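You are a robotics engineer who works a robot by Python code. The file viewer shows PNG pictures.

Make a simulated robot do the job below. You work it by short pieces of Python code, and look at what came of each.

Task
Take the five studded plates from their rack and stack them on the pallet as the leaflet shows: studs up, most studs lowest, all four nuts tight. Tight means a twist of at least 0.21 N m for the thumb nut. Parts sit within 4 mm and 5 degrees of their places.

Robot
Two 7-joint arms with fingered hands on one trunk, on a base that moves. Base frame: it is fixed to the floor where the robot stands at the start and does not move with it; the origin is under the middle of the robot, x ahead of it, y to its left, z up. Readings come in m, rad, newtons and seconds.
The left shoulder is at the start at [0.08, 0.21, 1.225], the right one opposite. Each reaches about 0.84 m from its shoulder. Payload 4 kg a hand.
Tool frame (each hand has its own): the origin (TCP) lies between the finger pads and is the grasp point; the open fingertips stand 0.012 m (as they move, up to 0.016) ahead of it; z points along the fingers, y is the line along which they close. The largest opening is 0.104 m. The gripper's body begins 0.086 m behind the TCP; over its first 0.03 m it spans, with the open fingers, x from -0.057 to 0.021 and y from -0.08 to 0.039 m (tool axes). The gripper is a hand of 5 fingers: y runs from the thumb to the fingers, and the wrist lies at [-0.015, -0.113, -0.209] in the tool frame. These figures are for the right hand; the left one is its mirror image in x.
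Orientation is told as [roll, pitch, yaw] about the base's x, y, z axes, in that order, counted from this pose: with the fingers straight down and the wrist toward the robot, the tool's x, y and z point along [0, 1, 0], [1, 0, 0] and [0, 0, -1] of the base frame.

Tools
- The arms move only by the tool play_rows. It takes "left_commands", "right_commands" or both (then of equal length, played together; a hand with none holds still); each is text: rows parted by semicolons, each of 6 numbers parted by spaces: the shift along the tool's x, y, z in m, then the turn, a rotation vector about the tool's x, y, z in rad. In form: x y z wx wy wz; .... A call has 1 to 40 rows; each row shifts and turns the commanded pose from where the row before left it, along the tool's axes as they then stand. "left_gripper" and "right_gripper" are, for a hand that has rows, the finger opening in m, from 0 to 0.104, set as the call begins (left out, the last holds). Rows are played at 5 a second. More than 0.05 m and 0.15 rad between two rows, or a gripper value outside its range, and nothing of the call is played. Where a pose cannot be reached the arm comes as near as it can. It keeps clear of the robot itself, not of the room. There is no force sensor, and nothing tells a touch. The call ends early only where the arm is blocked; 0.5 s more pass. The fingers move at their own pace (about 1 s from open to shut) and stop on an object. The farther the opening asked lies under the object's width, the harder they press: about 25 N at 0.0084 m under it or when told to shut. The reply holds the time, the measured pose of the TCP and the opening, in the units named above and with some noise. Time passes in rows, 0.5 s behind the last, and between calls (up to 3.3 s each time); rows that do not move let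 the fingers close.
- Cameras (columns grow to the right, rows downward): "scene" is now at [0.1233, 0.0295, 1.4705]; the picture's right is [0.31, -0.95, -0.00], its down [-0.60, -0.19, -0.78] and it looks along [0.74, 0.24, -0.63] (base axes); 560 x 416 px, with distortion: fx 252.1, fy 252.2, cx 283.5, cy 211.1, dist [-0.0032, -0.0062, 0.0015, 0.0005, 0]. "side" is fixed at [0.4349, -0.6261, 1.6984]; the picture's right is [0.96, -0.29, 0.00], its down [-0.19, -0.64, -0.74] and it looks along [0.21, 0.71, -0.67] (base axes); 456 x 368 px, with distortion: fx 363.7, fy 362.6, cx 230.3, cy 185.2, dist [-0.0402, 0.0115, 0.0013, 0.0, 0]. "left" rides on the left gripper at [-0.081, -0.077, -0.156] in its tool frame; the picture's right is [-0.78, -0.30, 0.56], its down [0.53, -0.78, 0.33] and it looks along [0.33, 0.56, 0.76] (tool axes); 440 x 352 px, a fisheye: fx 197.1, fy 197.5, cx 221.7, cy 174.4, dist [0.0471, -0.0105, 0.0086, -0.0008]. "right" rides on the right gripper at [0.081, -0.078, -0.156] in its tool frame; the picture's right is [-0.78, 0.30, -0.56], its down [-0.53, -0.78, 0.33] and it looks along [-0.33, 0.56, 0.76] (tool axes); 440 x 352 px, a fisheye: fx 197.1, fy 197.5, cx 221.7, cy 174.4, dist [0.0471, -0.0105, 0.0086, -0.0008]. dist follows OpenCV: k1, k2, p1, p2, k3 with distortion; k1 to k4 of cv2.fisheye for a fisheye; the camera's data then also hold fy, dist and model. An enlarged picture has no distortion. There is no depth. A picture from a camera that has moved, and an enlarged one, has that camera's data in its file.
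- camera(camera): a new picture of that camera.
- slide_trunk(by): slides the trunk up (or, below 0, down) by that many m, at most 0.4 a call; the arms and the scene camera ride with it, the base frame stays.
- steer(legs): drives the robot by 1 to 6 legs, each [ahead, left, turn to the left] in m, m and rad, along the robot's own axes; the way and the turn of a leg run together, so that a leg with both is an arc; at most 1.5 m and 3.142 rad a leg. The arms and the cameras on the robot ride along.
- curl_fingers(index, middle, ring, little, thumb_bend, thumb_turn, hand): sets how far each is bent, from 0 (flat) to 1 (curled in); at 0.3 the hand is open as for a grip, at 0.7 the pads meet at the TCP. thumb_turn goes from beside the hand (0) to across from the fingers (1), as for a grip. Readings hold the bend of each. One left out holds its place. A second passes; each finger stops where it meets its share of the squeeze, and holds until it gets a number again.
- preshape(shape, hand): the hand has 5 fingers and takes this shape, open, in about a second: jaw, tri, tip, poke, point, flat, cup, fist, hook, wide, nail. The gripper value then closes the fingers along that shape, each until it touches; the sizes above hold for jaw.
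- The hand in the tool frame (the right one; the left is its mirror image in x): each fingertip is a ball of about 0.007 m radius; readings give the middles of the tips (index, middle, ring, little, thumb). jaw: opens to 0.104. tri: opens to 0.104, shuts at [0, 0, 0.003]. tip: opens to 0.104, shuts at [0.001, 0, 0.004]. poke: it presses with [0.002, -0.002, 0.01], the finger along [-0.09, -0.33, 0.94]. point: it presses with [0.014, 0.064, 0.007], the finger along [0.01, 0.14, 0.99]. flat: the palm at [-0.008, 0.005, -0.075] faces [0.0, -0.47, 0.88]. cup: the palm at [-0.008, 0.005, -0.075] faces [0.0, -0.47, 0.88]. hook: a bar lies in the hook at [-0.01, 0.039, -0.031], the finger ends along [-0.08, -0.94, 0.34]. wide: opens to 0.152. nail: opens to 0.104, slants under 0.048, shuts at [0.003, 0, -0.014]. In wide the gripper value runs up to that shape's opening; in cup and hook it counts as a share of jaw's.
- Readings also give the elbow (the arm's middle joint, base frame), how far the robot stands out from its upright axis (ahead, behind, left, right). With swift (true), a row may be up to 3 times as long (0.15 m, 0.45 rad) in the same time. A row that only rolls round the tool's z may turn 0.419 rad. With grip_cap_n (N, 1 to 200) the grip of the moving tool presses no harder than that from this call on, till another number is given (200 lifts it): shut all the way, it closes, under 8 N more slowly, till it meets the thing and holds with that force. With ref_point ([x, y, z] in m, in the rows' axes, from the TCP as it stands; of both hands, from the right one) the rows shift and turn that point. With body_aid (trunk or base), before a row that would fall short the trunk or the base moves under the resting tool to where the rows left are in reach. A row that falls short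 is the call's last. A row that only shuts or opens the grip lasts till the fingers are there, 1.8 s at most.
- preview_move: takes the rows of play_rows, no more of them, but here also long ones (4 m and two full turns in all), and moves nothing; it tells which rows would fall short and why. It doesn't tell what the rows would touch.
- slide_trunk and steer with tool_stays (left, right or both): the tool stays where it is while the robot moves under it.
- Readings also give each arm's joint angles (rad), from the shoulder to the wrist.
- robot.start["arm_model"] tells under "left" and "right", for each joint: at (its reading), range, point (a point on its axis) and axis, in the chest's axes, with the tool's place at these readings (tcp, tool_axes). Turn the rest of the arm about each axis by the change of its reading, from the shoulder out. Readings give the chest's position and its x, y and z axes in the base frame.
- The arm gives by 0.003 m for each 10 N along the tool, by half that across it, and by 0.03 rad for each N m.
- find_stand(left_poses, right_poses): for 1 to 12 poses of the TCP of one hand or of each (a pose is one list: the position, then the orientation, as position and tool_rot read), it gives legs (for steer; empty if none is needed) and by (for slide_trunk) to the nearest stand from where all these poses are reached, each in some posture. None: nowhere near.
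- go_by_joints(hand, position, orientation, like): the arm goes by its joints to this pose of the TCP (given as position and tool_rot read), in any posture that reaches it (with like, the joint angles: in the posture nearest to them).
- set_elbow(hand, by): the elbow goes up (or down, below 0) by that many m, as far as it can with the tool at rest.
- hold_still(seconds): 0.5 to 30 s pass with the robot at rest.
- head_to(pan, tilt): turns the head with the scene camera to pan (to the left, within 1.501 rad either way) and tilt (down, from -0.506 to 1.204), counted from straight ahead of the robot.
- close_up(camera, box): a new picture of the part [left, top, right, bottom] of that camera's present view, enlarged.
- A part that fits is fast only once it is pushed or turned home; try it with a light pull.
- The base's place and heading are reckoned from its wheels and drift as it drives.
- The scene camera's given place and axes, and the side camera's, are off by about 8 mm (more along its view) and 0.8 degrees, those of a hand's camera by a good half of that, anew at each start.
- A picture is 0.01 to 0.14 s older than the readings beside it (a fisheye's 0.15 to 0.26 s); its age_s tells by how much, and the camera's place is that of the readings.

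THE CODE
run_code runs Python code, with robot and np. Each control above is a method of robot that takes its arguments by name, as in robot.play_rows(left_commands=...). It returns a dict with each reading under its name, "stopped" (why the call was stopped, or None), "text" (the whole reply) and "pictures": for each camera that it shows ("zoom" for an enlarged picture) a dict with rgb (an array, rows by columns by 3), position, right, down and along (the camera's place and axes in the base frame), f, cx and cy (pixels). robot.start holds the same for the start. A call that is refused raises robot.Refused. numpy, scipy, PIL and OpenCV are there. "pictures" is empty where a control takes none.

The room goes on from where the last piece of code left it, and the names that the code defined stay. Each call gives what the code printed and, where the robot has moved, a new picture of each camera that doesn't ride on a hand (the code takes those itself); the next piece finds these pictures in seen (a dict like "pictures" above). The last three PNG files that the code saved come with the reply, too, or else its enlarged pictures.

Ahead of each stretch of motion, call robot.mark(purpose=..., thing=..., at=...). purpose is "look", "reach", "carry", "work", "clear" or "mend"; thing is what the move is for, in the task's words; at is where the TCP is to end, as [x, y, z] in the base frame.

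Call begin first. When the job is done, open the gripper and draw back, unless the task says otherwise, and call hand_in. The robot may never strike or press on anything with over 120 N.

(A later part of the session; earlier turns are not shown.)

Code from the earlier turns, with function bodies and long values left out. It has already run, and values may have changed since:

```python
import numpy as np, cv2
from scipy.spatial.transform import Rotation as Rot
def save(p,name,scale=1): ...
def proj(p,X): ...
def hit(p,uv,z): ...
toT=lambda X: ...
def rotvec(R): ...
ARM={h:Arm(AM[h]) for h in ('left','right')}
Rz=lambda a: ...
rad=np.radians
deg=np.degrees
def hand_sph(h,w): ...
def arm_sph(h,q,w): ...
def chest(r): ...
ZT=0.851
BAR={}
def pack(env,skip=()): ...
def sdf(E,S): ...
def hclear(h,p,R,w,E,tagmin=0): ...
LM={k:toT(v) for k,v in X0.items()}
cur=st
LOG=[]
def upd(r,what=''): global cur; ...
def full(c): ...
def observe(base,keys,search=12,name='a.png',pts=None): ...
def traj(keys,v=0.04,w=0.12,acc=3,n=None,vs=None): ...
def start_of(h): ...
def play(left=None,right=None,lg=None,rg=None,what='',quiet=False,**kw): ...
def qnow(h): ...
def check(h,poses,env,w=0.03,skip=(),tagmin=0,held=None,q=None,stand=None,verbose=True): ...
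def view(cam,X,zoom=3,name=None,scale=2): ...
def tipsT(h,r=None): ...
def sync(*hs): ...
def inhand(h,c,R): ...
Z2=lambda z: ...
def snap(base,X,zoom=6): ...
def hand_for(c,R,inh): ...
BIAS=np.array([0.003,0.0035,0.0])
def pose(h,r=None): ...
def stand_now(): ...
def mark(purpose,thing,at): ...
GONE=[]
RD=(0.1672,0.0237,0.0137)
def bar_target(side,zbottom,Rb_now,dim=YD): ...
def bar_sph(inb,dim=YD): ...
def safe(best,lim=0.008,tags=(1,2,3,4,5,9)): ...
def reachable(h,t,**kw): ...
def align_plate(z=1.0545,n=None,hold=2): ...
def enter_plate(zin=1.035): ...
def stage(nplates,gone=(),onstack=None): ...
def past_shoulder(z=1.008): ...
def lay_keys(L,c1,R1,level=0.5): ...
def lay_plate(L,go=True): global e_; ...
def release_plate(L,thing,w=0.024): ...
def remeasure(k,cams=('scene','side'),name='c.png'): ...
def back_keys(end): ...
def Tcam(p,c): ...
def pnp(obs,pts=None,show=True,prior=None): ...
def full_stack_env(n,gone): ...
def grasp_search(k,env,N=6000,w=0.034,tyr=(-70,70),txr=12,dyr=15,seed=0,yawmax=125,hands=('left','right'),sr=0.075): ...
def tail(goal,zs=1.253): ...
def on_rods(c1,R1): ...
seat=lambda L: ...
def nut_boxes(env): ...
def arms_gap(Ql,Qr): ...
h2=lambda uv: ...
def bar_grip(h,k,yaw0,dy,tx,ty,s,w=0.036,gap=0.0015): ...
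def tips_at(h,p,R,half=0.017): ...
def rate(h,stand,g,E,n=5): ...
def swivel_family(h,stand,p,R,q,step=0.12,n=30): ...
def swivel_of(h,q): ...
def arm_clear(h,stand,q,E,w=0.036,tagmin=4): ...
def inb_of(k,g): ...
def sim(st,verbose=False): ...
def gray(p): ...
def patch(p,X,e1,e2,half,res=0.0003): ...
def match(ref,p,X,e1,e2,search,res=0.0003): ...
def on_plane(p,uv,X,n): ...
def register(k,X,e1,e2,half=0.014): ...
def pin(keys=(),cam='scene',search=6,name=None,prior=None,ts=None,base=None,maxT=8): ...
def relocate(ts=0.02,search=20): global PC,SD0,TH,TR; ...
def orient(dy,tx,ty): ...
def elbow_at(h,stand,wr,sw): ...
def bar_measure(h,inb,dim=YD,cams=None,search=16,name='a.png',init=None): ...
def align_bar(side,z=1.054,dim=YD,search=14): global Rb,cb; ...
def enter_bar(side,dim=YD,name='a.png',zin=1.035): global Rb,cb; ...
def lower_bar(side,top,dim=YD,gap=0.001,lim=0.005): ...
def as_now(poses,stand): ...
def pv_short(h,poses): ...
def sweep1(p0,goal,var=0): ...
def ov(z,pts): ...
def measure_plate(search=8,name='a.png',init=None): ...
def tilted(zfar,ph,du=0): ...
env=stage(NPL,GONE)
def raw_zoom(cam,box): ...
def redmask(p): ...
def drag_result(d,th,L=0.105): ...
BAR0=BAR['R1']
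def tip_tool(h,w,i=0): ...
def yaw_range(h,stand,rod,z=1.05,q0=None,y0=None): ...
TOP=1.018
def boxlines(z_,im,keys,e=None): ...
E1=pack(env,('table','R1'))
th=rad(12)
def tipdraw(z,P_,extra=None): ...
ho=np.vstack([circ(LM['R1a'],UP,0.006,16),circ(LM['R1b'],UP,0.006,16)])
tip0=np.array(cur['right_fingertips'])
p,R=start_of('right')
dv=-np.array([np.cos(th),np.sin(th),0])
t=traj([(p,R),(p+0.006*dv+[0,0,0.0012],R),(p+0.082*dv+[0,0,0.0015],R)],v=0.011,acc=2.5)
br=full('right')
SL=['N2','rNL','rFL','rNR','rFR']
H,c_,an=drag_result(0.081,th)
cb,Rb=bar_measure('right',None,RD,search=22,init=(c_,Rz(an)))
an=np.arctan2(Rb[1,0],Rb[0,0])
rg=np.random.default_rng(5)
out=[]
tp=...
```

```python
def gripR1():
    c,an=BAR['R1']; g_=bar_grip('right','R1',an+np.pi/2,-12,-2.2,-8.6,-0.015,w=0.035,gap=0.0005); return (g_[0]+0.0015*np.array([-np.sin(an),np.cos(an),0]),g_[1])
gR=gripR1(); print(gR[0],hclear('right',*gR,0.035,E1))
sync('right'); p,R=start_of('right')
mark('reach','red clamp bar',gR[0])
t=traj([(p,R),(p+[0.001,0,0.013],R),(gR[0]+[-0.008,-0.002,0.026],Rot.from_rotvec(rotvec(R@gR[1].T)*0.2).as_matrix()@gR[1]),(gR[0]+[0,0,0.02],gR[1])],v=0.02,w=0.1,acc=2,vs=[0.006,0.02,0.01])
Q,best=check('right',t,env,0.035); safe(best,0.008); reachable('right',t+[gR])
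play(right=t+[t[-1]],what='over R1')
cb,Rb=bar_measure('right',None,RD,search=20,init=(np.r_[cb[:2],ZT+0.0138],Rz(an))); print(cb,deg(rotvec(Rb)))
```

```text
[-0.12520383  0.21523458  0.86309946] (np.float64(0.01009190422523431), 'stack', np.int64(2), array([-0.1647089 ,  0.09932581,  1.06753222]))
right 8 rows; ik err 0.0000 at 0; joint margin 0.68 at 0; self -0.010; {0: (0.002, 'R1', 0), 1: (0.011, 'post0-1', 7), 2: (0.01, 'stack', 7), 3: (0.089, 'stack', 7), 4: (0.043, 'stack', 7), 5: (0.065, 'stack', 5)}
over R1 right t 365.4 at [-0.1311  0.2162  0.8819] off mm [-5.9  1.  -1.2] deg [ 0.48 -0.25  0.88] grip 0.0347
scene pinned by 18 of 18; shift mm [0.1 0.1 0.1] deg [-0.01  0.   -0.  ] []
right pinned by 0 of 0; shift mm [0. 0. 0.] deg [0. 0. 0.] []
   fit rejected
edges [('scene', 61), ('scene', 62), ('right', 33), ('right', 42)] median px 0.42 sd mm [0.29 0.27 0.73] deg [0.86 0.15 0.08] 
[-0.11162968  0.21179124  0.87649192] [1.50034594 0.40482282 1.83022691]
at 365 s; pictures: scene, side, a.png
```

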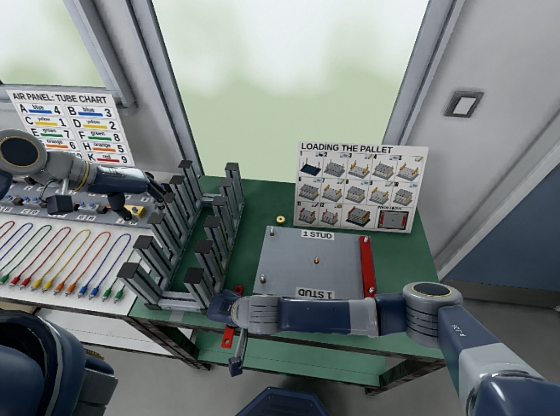

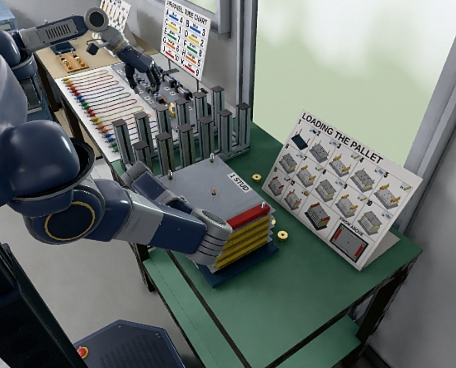

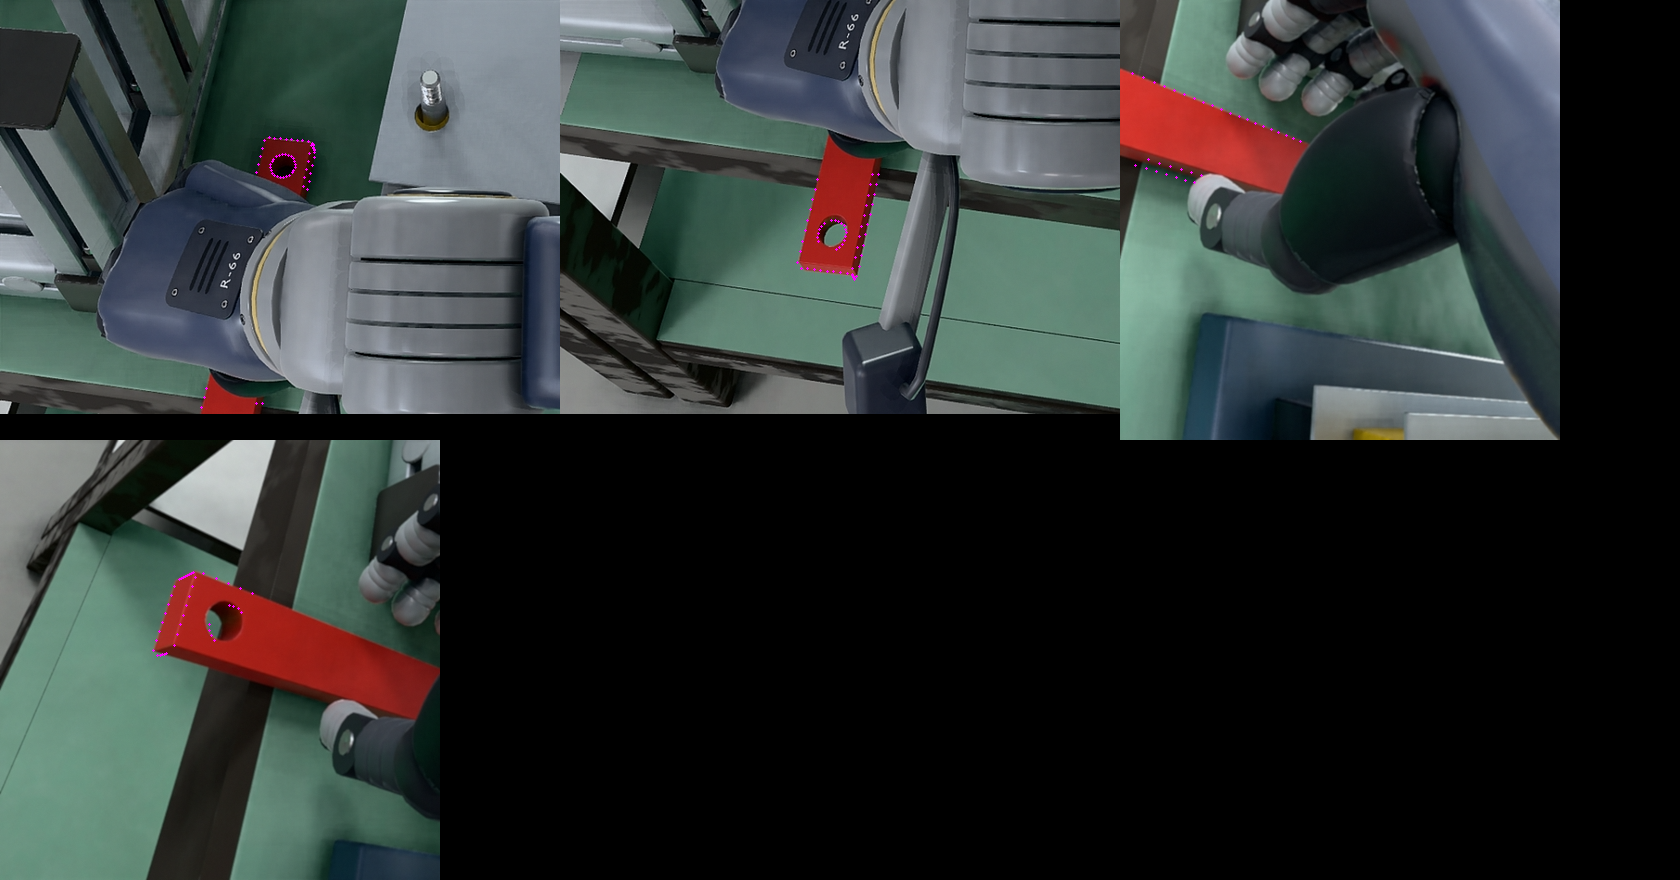

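```python
bs=pin(SL); print(pin.res)
pts={'R1a':np.array([-0.178,0.2125,ZT+0.0138]),'R1b':np.array([-0.038,0.2165,ZT+0.0138])}
ob=observe(bs,['R1a','R1b'],20,'c.png',pts); Hs=np.array([hit(z,c,ZT+0.0138) for k,z,c in ob]); print(Hs,np.linalg.norm(Hs[0]-Hs[1]))
cR=Hs.mean(0); an=np.arctan2(*(Hs[1]-Hs[0])[[1,0]]); print(cR,deg(an))
S,tag=hand_sph('right',0.035); p,R=pose('right'); Sw=np.c_[S[:,:3]@R.T+p,S[:,3]]
z=Z2(view('side',np.array([-0.11,0.145,1.01]),6)); save(z,'a.png')
br=full('right'); im=Z2(br)['rgb'].copy(); env['R1']=(np.r_[cR[:2],BAR0[0][2]],Rz(an),env['R1'][2]); boxlines(Z2(br),im,('R1','stack','pallet','post0-1')); save(im,'b.png',1.4)
print(hclear('right',p,R,0.035,E1),np.round(stand_now(),4),LOG[-2][1]['chest position'],cur['chest position'])
```

```text
scene pinned by 18 of 18; shift mm [0.1 0.1 0.1] deg [-0.01  0.   -0.  ] []
{'T0': np.float64(0.1), 'T1': np.float64(0.1), 'T2': np.float64(0.3), 'T3': np.float64(0.3), 'T4': np.float64(0.4), 'T5': np.float64(0.1), 'T6': np.float64(0.2), 'T7': np.float64(0.5), 'T8': np.float64(0.1), 'T9': np.float64(0.3), 'T10': np.float64(0.0), 'T11': np.float64(0.3), 'Td0': np.float64(0.2), 'Td1': np.float64(0.1), 'N2': np.float64(0.4), 'rNL': np.float64(0.0), 'rFL': np.float64(0.2), 'rFR': np.float64(0.3)}
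[[-0.17689661  0.21264904  0.8648    ]
 [-0.03722662  0.21670874  0.8648    ]] 0.13972897778562834
[-0.10706161  0.21467889  0.8648    ] 1.6649121943983982
(np.float64(0.0122609667251648), 'post0-1', np.int64(1), array([-0.16970216,  0.09803035,  1.08518142])) [-0.442   0.0316 -0.0066  1.3392] [0.1707, -0.0179, 1.3377] [0.1681, -0.0179, 1.3392]
at 365 s; pictures: c.png, a.png, b.png
```

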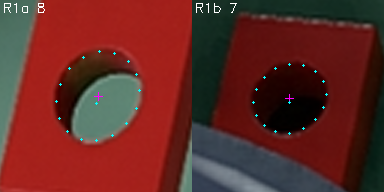

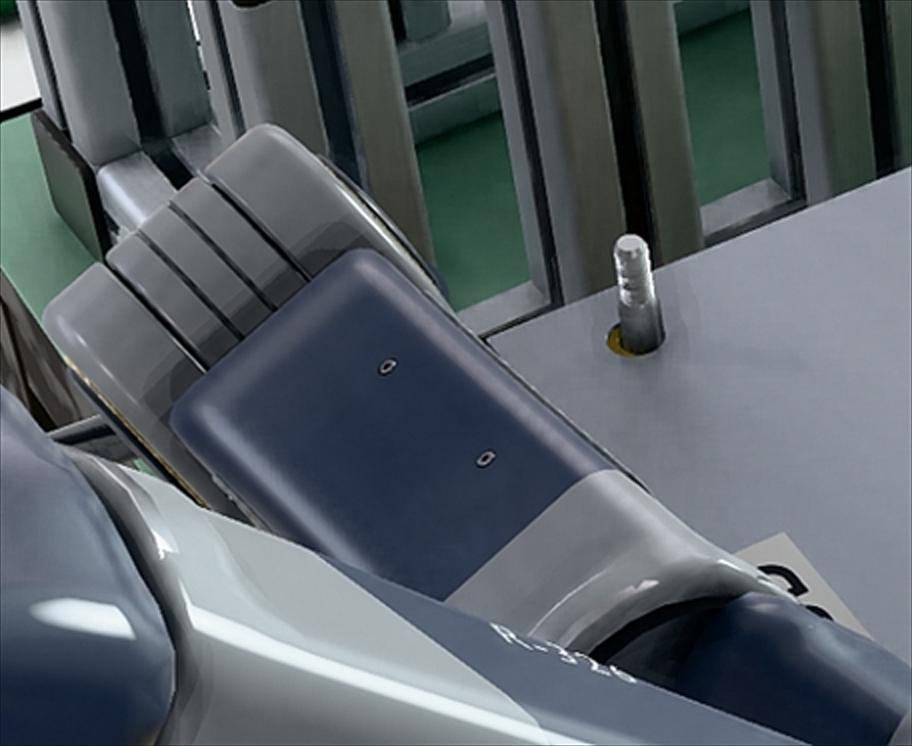

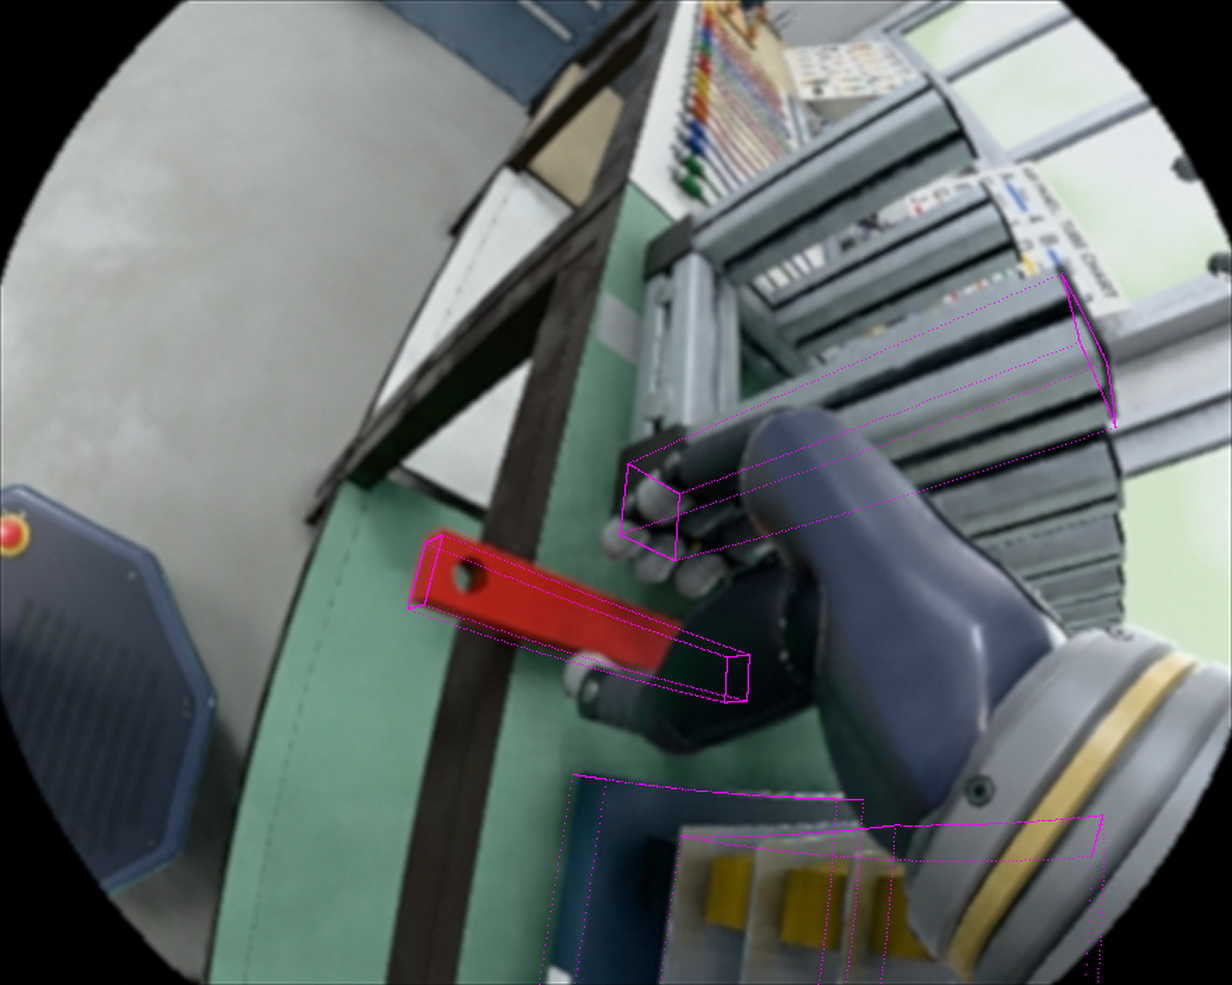

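```python
BAR['R1']=(np.r_[cR[:2],BAR0[0][2]],an)
g_=bar_grip('right','R1',an+np.pi/2,-12.5,-2.2,-8.6,-0.0185,w=0.035,gap=0.0005); gR=(g_[0]+[0,0.0025,0],g_[1]); print(gR[0],hclear('right',*gR,0.035,E1))
sync('right'); t=traj([start_of('right'),gR],v=0.008,acc=1.5)
Q,best=check('right',t,env,0.035); safe(best,0.007)
play(right=t+[t[-1]],what='down R1')
print(((tipsT('right')[:,2]-ZT)*1000).round(1),hclear('right',*pose('right'),0.035,E1)[:3])
br=full('right'); save(Z2(snap(br,pose('right')[0],4)),'c.png')
```

```text
[-0.1255538   0.21664139  0.86309946] (np.float64(0.00891233473194303), 'rackbase', np.int64(0), array([-0.16384857,  0.10032714,  1.06753222]))
right 4 rows; ik err 0.0000 at 0; joint margin 0.84 at 0; self 0.078; {0: (0.0, 'table', 3), 1: (0.01, 'post0-1', 3), 2: (0.01, 'stack', 3), 3: (0.086, 'stack', 3), 4: (0.027, 'stack', 3), 5: (0.067, 'stack', 3)}
down R1 right t 366.9 at [-0.1297  0.217   0.8654] off mm [-4.2  0.3  2.3] deg [ 0.71 -0.29  0.97] grip 0.0336
[11.3 12.7 19.4 35.1 10.1] (np.float64(0.010376059840216488), 'rackbase', np.int64(0))
at 367 s; pictures: scene, side, c.png
```

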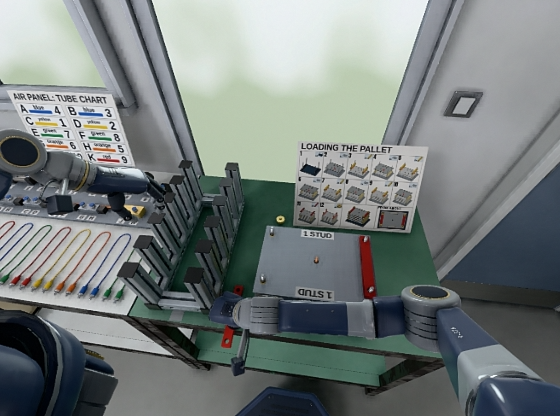

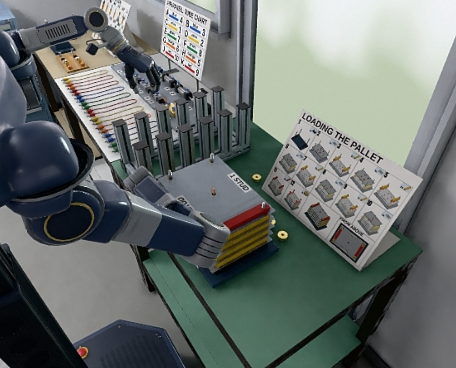

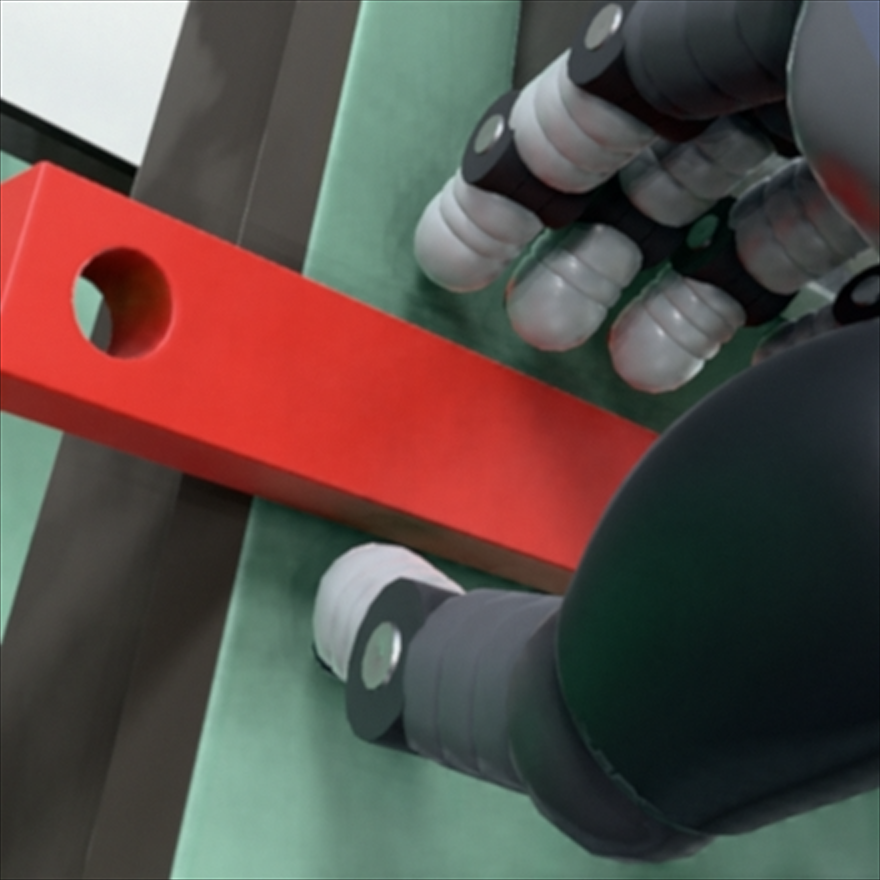

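```python
for w_,r_ in LOG[-7:]:
    t_,R_,P_,A_=ARM['right'].fk(np.array(r_['right_joint angles'])); c,Rc=chest(r_)
    print(w_,r_['time_s'],'tcp',pose('right',r_)[0].round(4),'fk',(toT(c+Rc@t_)-BIAS).round(4),'chest',(toT(c)).round(4),deg(rotvec(TR.T@Rc)).round(2),r_['right_joint angles'],r_['robot x, y, heading'])
print(cur['text'][cur['text'].find('right_position'):])
bs=pin(SL); print(pin.res)
X=np.array([-0.1,0.14,0.99]); S,tag=arm_sph('right',qnow('right'),0.035); st=stand_now(); S[:,:3]=S[:,:3]@Rz(st[2]).T+[st[0],st[1],st[3]]
d=sdf(pack(env,('table','R1')),S); E_=pack(env,('table','R1'))
for i in np.argsort(d.min(1))[:6]: print(int(tag[i]),S[i].round(3),round(d[i].min(),4),E_[0][d[i].argmin()])
bl=full('left'); save(Z2(snap(bl,np.array([-0.13,0.18,0.98]),2.0)),'a.png')
save(Z2(view('side',np.array([-0.13,-0.0,1.08]),2.5)),'b.png')
```

```text
head 353.3 tcp [-0.0534 -0.3482  1.1605] fk [-0.0563 -0.3474  1.1606] chest [-0.4383  0.0333  1.3392] [-0.01  0.09 -0.38] [1.478, 0.977, -0.866, 1.847, 1.403, -1.752, -0.482] [0.1686, -0.0198, 0.293]
to R1 358.2 tcp [-0.103   0.2045  0.8852] fk [-0.1028  0.204   0.8855] chest [-0.4359  0.0354  1.3393] [-0.09  0.11 -0.38] [-0.012, 0.74, -1.761, 1.482, 0.045, -0.867, 0.466] [0.1685, -0.0198, 0.293]
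into hole 359.4 tcp [-0.1017  0.2036  0.8746] fk [-0.1014  0.2037  0.8757] chest [-0.436   0.0353  1.3397] [-0.09  0.1  -0.38] [-0.017, 0.737, -1.777, 1.45, 0.026, -0.838, 0.492] [0.1685, -0.0198, 0.293]
into hole 360.6 tcp [-0.1017  0.2048  0.8746] fk [-0.1024  0.2049  0.8744] chest [-0.4365  0.0351  1.3397] [-0.08  0.08 -0.38] [-0.016, 0.73, -1.777, 1.445, 0.014, -0.827, 0.496] [0.1685, -0.0198, 0.293]
drag 363.2 tcp [-0.18    0.1872  0.8747] fk [-0.1815  0.1857  0.8737] chest [-0.4365  0.0343  1.3377] [-0.09  0.1  -0.38] [0.047, 0.593, -1.904, 1.613, -0.173, -1.007, 0.579] [0.1685, -0.0198, 0.293]
over R1 365.4 tcp [-0.1311  0.2162  0.8819] fk [-0.1324  0.2167  0.8841] chest [-0.439   0.0351  1.3392] [-0.06  0.04 -0.38] [-0.01, 0.796, -1.728, 1.452, 0.421, -0.742, 0.358] [0.1684, -0.0199, 0.293]
down R1 366.9 tcp [-0.1297  0.217   0.8654] fk [-0.1303  0.2157  0.8655] chest [-0.4399  0.0332  1.3376] [-0.04 -0.03 -0.38] [-0.017, 0.777, -1.737, 1.393, 0.422, -0.681, 0.333] [0.1685, -0.0199, 0.293]
right_position: [0.4115, 0.2516, 0.8654]
right_tool_rot: [-0.153, -0.051, 1.705]
right_grip_width: 0.0336
right_shape: jaw
right_bend: [0.56, 0.56, 0.56, 0.57, 0.56, 1.0]
right_fingertips: [[0.0071, 0.0245, 0.0033], [-0.0114, 0.0248, 0.0048], [-0.0269, 0.025, 0.0004], [-0.042, 0.0272, -0.0131], [-0.0001, -0.026, 0.003]]
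right_joint angles: [-0.017, 0.777, -1.737, 1.393, 0.422, -0.681, 0.333]
right_elbow: [0.5123, -0.1539, 1.1244]
right joints allow a turn about the tool's z of: [2.793, -2.094]
trunk travel left (down, up): [-0.715, 0.125]
robot x, y, heading: [0.1685, -0.0199, 0.293]
stands out: [0.498, 0.27, 0.563, 0.284]
chest position: [0.1678, -0.02, 1.3376]
chest axes: [[0.9571, 0.2896, 0.0005], [-0.2896, 0.9571, -0.0006], [-0.0007, 0.0005, 1.0]]
head pan, tilt: [0.122, 0.85]
scene pinned by 18 of 18; shift mm [0.  0.2 0.1] deg [-0.01  0.01 -0.  ] []
{'T0': np.float64(0.1), 'T1': np.float64(0.2), 'T2': np.float64(0.3), 'T3': np.float64(0.2), 'T4': np.float64(0.4), 'T5': np.float64(0.0), 'T6': np.float64(0.1), 'T7': np.float64(0.5), 'T8': np.float64(0.1), 'T9': np.float64(0.3), 'T10': np.float64(0.1), 'T11': np.float64(1.1), 'Td0': np.float64(0.2), 'Td1': np.float64(0.1), 'N2': np.float64(0.3), 'rNL': np.float64(0.1), 'rFL': np.float64(0.2), 'rFR': np.float64(0.2)}
0 [-0.119  0.244  0.896  0.009] 0.0117 rackbase
1 [-0.104  0.243  0.909  0.009] 0.0124 post0-1
0 [-0.118  0.243  0.888  0.008] 0.0125 rackbase
1 [-0.12   0.246  0.904  0.009] 0.0134 post0-1
1 [-0.106  0.241  0.923  0.01 ] 0.0138 post0-1
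0 [-0.117  0.241  0.88   0.008] 0.014 rackbase
at 367 s; pictures: a.png, b.png
```

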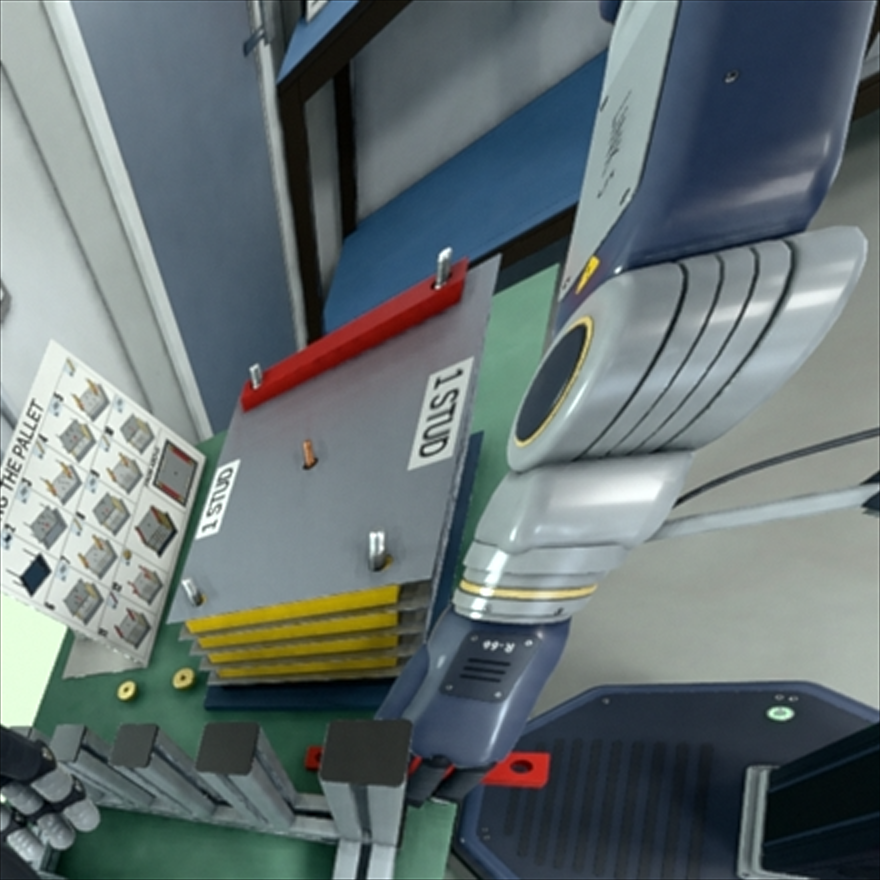

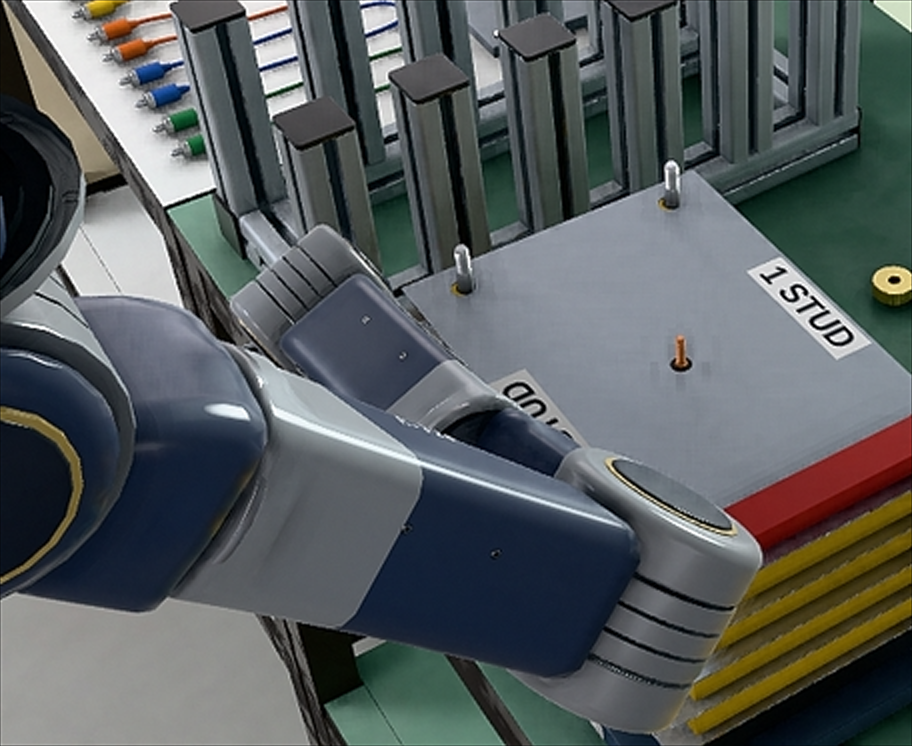

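```python
p,R=start_of('right')
play(right=[(p+[0,0,-0.002],R)]*2,what='down R1')
print(((tipsT('right')[:,2]-ZT)*1000).round(1),cur['right_fingertips'],np.round(stand_now(),4))
r=upd(robot.curl_fingers(index=0.7,middle=0.7,thumb_bend=0.7,hand='right'),'curl')
print(r['right_bend'],r['right_fingertips'],r['right_grip_width'],r.get('right_shape'),pose('right')[0],((tipsT('right')[:,2]-ZT)*1000).round(1))
br=full('right'); save(Z2(snap(br,pose('right')[0],4)),'c.png')
bs=pin(SL); pts={'R1a':Hs[0]+[0,0.008,0],'R1b':Hs[1]+[0,-0.014,0]}
ob=observe(bs,['R1a','R1b'],26,'b.png',pts); Hs2=np.array([hit(z,c,ZT+0.0138) for k,z,c in ob]); print(Hs2,np.linalg.norm(Hs2[0]-Hs2[1]))
```

```text
down R1 right t 367.4 at [-0.1288  0.216   0.8665] off mm [-3.2 -0.6  5.4] deg [ 0.92 -0.38  0.91] grip 0.0345
[12.5 13.9 20.6 36.4 11.1] [[0.0071, 0.0245, 0.0033], [-0.0106, 0.0242, 0.0046], [-0.0269, 0.025, 0.0004], [-0.042, 0.0272, -0.0131], [-0.0001, -0.026, 0.003]] [-0.4441  0.0294 -0.0067  1.3389]
[0.54, 0.54, 0.56, 0.57, 0.73, 1.0] [[0.0067, 0.0227, 0.0067], [-0.0122, 0.0244, 0.008], [-0.0262, 0.0264, -0.0003], [-0.042, 0.0272, -0.0131], [-0.0016, -0.0097, 0.003]] 0.0191 fingers [-0.11976044  0.21566264  0.8643    ] [ 6.6  8.2 18.5 33.5 10.2]
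scene pinned by 18 of 18; shift mm [ 0.1  0.1 -0. ] deg [-0.02  0.01 -0.  ] []
[[-0.16848662  0.2235789   0.8648    ]
 [-0.02655208  0.21042796  0.8648    ]] 0.14254248699354066
at 369 s; pictures: scene, side, c.png, b.png
```

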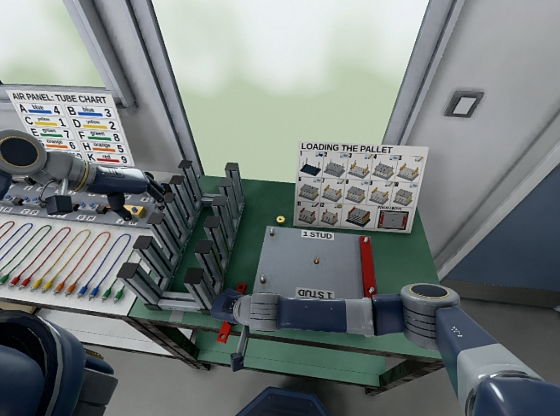

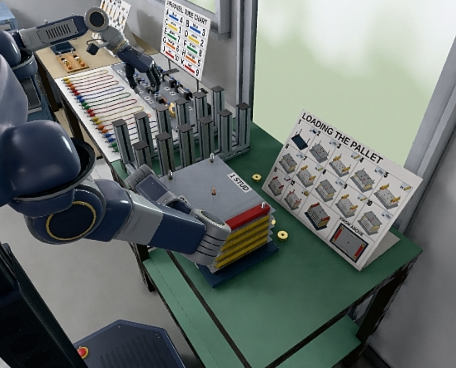

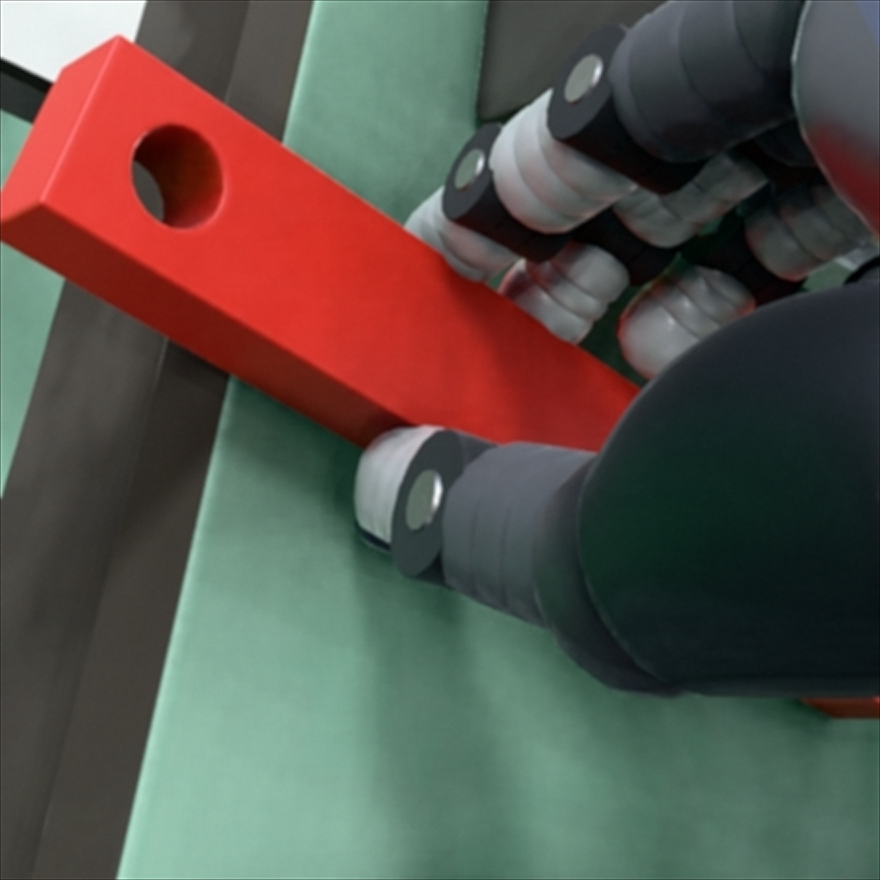

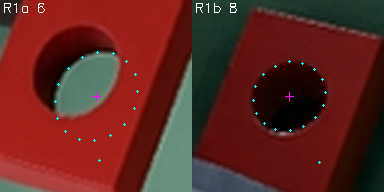

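```python
print(np.round(stand_now(),4),deg(rotvec(TR.T@chest(cur)[1])).round(2),hclear('right',*pose('right'),0.02,E1)[:3])
bl=full('left'); save(Z2(snap(bl,np.array([-0.105,0.16,0.96]),5)),'a.png')
br=full('right'); save(Z2(snap(br,np.array([-0.10,0.15,0.945]),2.2)),'b.png')
save(Z2(view('side',np.array([0.05,-0.13,0.96]),5)),'c.png')
```

```text
[-0.4409  0.0297 -0.0067  1.3393] [-0.06  0.07 -0.38] (np.float64(0.004420129783191749), 'stack', np.int64(2))
at 369 s; pictures: a.png, b.png, c.png
```

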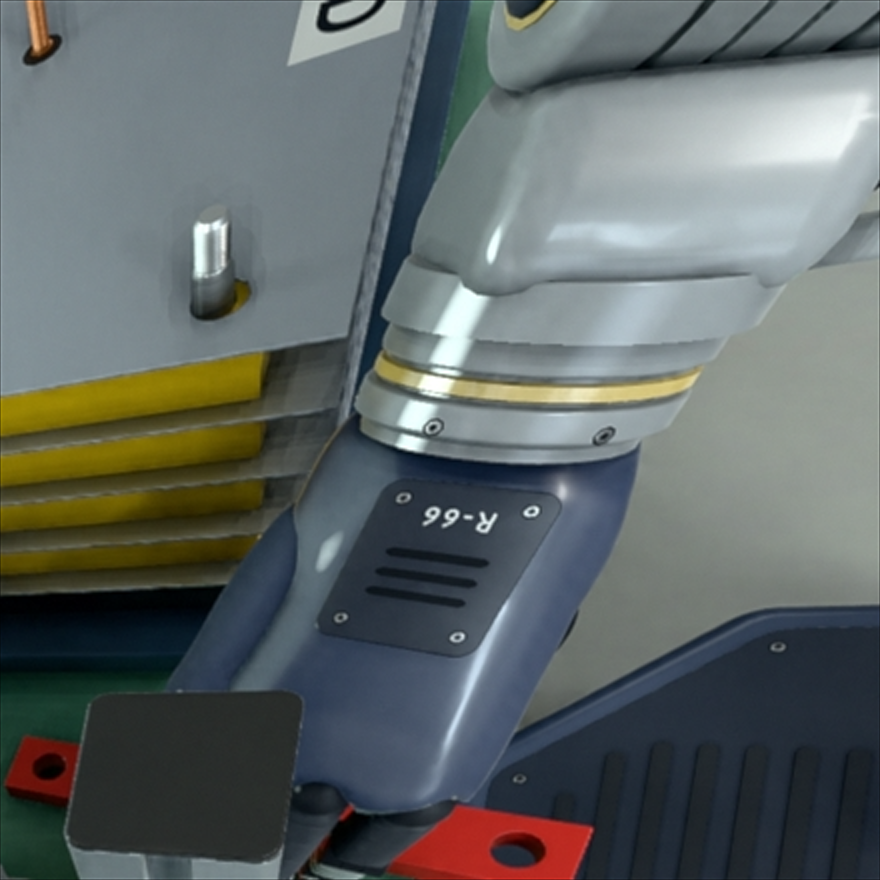

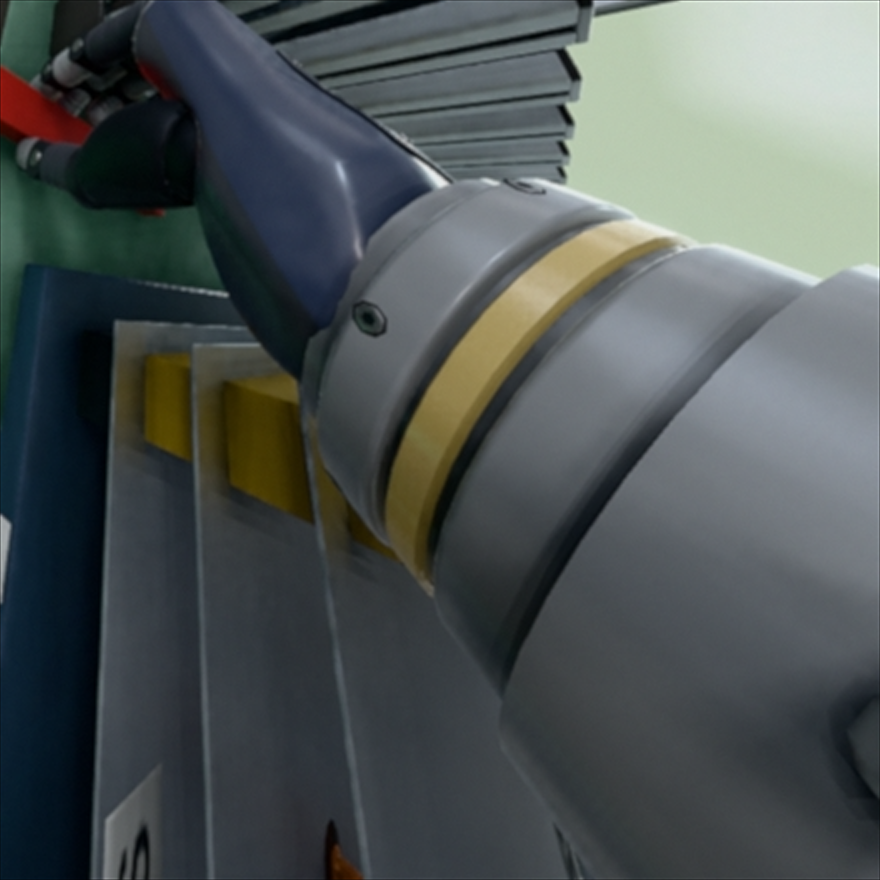

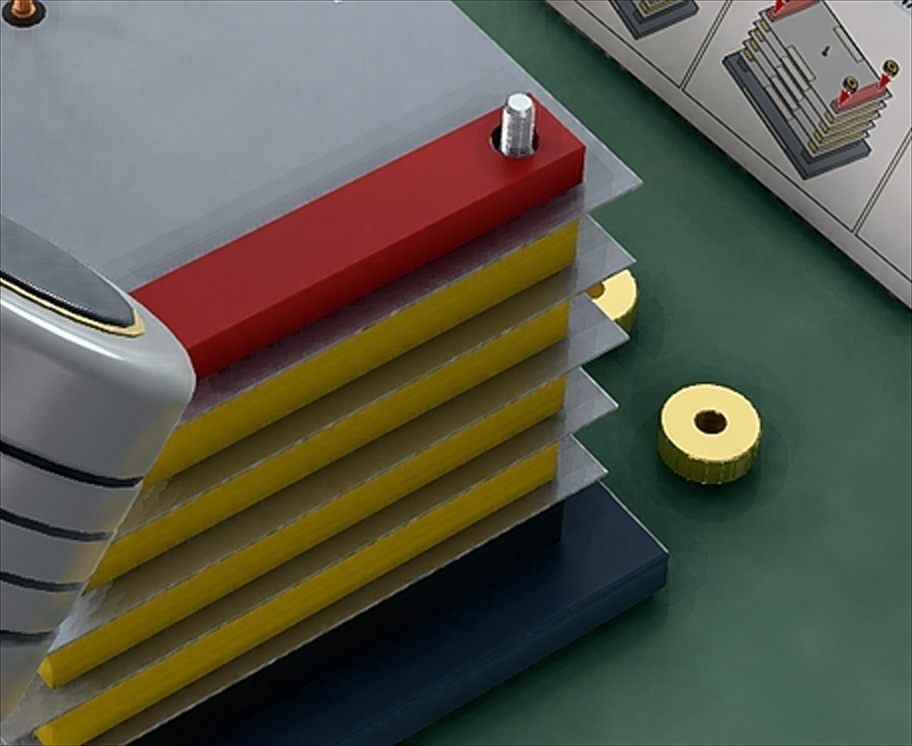

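```python
a0=rad(-7.0); c0=Hs2[1]-0.06975*np.array([np.cos(a0),np.sin(a0),0])
cb,Rb=bar_measure('right',None,RD,cams=('scene',),search=8,init=(c0,Rz(a0)),name='b.png'); print(cb,deg(rotvec(Rb)))
an=np.arctan2(Rb[1,0],Rb[0,0]); cb=hit(full('scene'),proj(full('scene'),cb),ZT+0.0138); Rb=Rz(an); print(cb,deg(an))
INB=inhand('right',cb,Rb); print(INB[0],'tips in bar frame mm',((tipsT('right')-cb)@Rb*1000).round(1).tolist())
GONE.append('R1'); env.pop('R1')
sync('right'); p,R=start_of('right')
ct,Rt_=bar_target(1,1.066,Rb,RD); tg=hand_for(ct,Rt_,INB); print(tg[0])
t=traj([(p,R),(p+[-0.009,0,0.012],R),(p+[-0.012,-0.002,0.06],R),(np.array([-0.12,0.205,1.04]),R),(np.array([-0.075,0.165,1.088]),tg[1]),tg],v=0.034,w=0.11,acc=3,vs=[0.008,0.025,0.034,0.03,0.03])
Q,best=check('right',t[1:],env,0.02,held=bar_sph(INB,RD)); print(pv_short('right',t+[(tg[0]-[0,0,1.066-TOP],tg[1])]))
print([(round(hclear('right',p_,R_,0.035,pack(env,('table',)))[0]*1000)) for p_,R_ in t])
```

```text
scene pinned by 18 of 18; shift mm [ 0.1  0.1 -0. ] deg [-0.02  0.01 -0.  ] []
edges [('scene', 63), ('scene', 85)] median px 0.17 sd mm [0.49 0.46 1.83] deg [0.72 0.61 0.17] 
[-0.09621078  0.21888085  0.86526124] [-2.01749271 -0.22537029 -7.1052643 ]
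[-0.09606266  0.21904192  0.8648    ] -7.0999084983694924
[-0.02240828  0.00783738  0.00311422] tips in bar frame mm [[-27.2, 17.0, -7.2], [-8.2, 17.4, -5.6], [4.5, 18.1, 4.7], [18.2, 17.4, 19.7], [-21.7, -16.0, -3.6]]
[-0.02370915  0.11808187  1.0792    ]
right 14 rows; ik err 0.0000 at 0; joint margin 0.79 at 8; self 0.076; {0: (0.011, 'table', 0), 1: (0.013, 'stack', 0), 2: (0.012, 'stack', 0), 3: (0.089, 'stack', 0), 4: (0.037, 'stack', 0), 5: (0.069, 'rodNR', 0), 9: (0.009, 'table', 0)}
every row is in reach
[8, 12, 13, 14, 15, 16, 17, 22, 32, 40, 32, 30, 36, 41, 42]
at 369 s; pictures: scene, side, b.png
```

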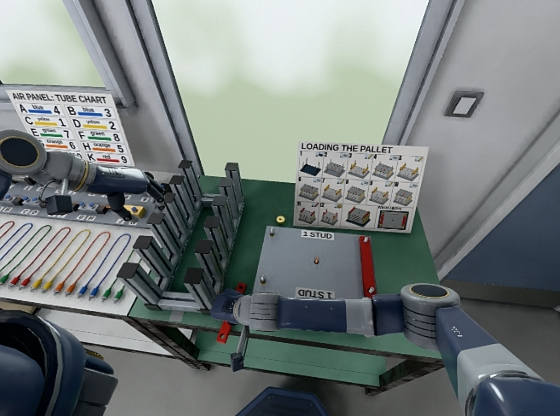

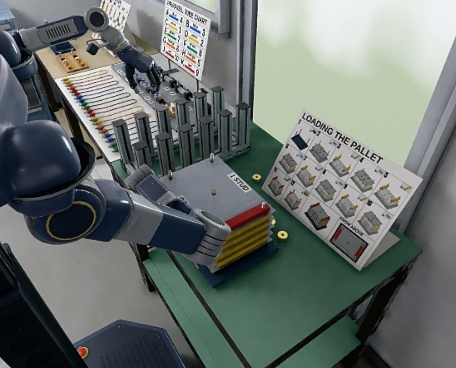

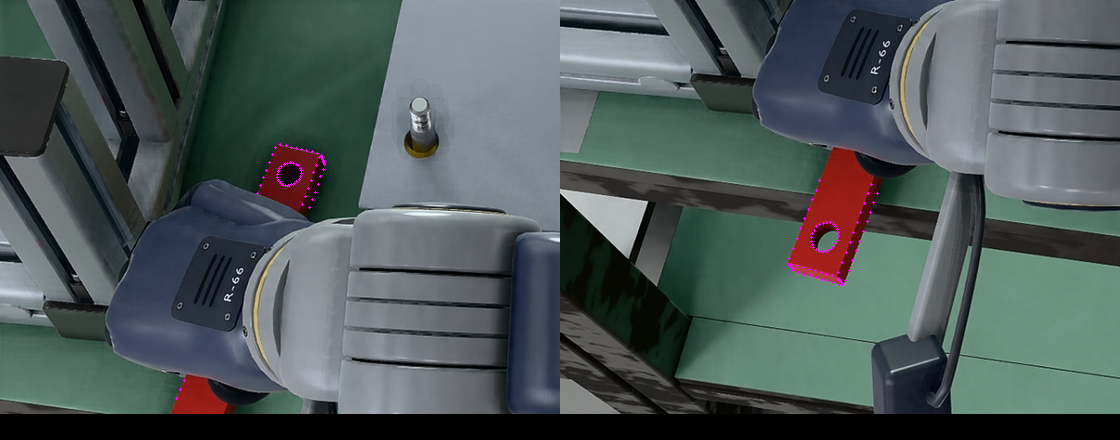

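```python
mark('carry','red clamp bar',tg[0]-[0,0,1.066-TOP])
t=traj([(p,R),(p+[-0.007,0,0.008],R),(p+[-0.010,-0.001,0.022],R)],v=0.009,acc=2)
play(right=t+[t[-1]],what='lift'); print(cur['right_bend'],cur['right_fingertips'])
INB0=INB; cb,Rb=bar_measure('right',INB,RD,search=22); INB=inhand('right',cb,Rb); print(cb,deg(rotvec(Rb)),INB[0]-INB0[0],deg(rotvec(INB[1]@INB0[1].T)))
print('tips in bar frame mm',((tipsT('right')-cb)@Rb*1000).round(1).tolist())
```

```text
lift right t 369.9 at [-0.1325  0.2134  0.8844] off mm [-2.7 -1.2 -1.9] deg [-0.52  0.04 -0.12] grip 0.0193
[0.54, 0.52, 0.56, 0.57, 0.73, 1.0] [[0.0059, 0.0222, 0.0078], [-0.012, 0.0251, 0.0104], [-0.0262, 0.0264, -0.0003], [-0.042, 0.0272, -0.0131], [-0.0038, -0.0096, 0.0036]]
scene pinned by 18 of 18; shift mm [ 0.2  0.1 -0.1] deg [-0.01  0.   -0.  ] []
right pinned by 0 of 0; shift mm [0. 0. 0.] deg [0. 0. 0.] []
   fit rejected
edges [('scene', 61), ('scene', 32), ('right', 21), ('right', 76)] median px 0.45 sd mm [0.22 0.18 0.52] deg [0.63 0.14 0.08] 
[-0.10648814  0.22128937  0.88296631] [-6.65744131  2.84091919 -2.30587665] [-0.00107281  0.00481744  0.00222215] [ 5.68322248  2.18647569 -5.71495699]
tips in bar frame mm [[-26.6, 14.7, -6.0], [-8.3, 14.8, -5.0], [3.6, 12.3, 8.1], [16.5, 8.7, 23.4], [-22.7, -18.5, -5.2]]
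at 370 s; pictures: scene, side, a.png
```

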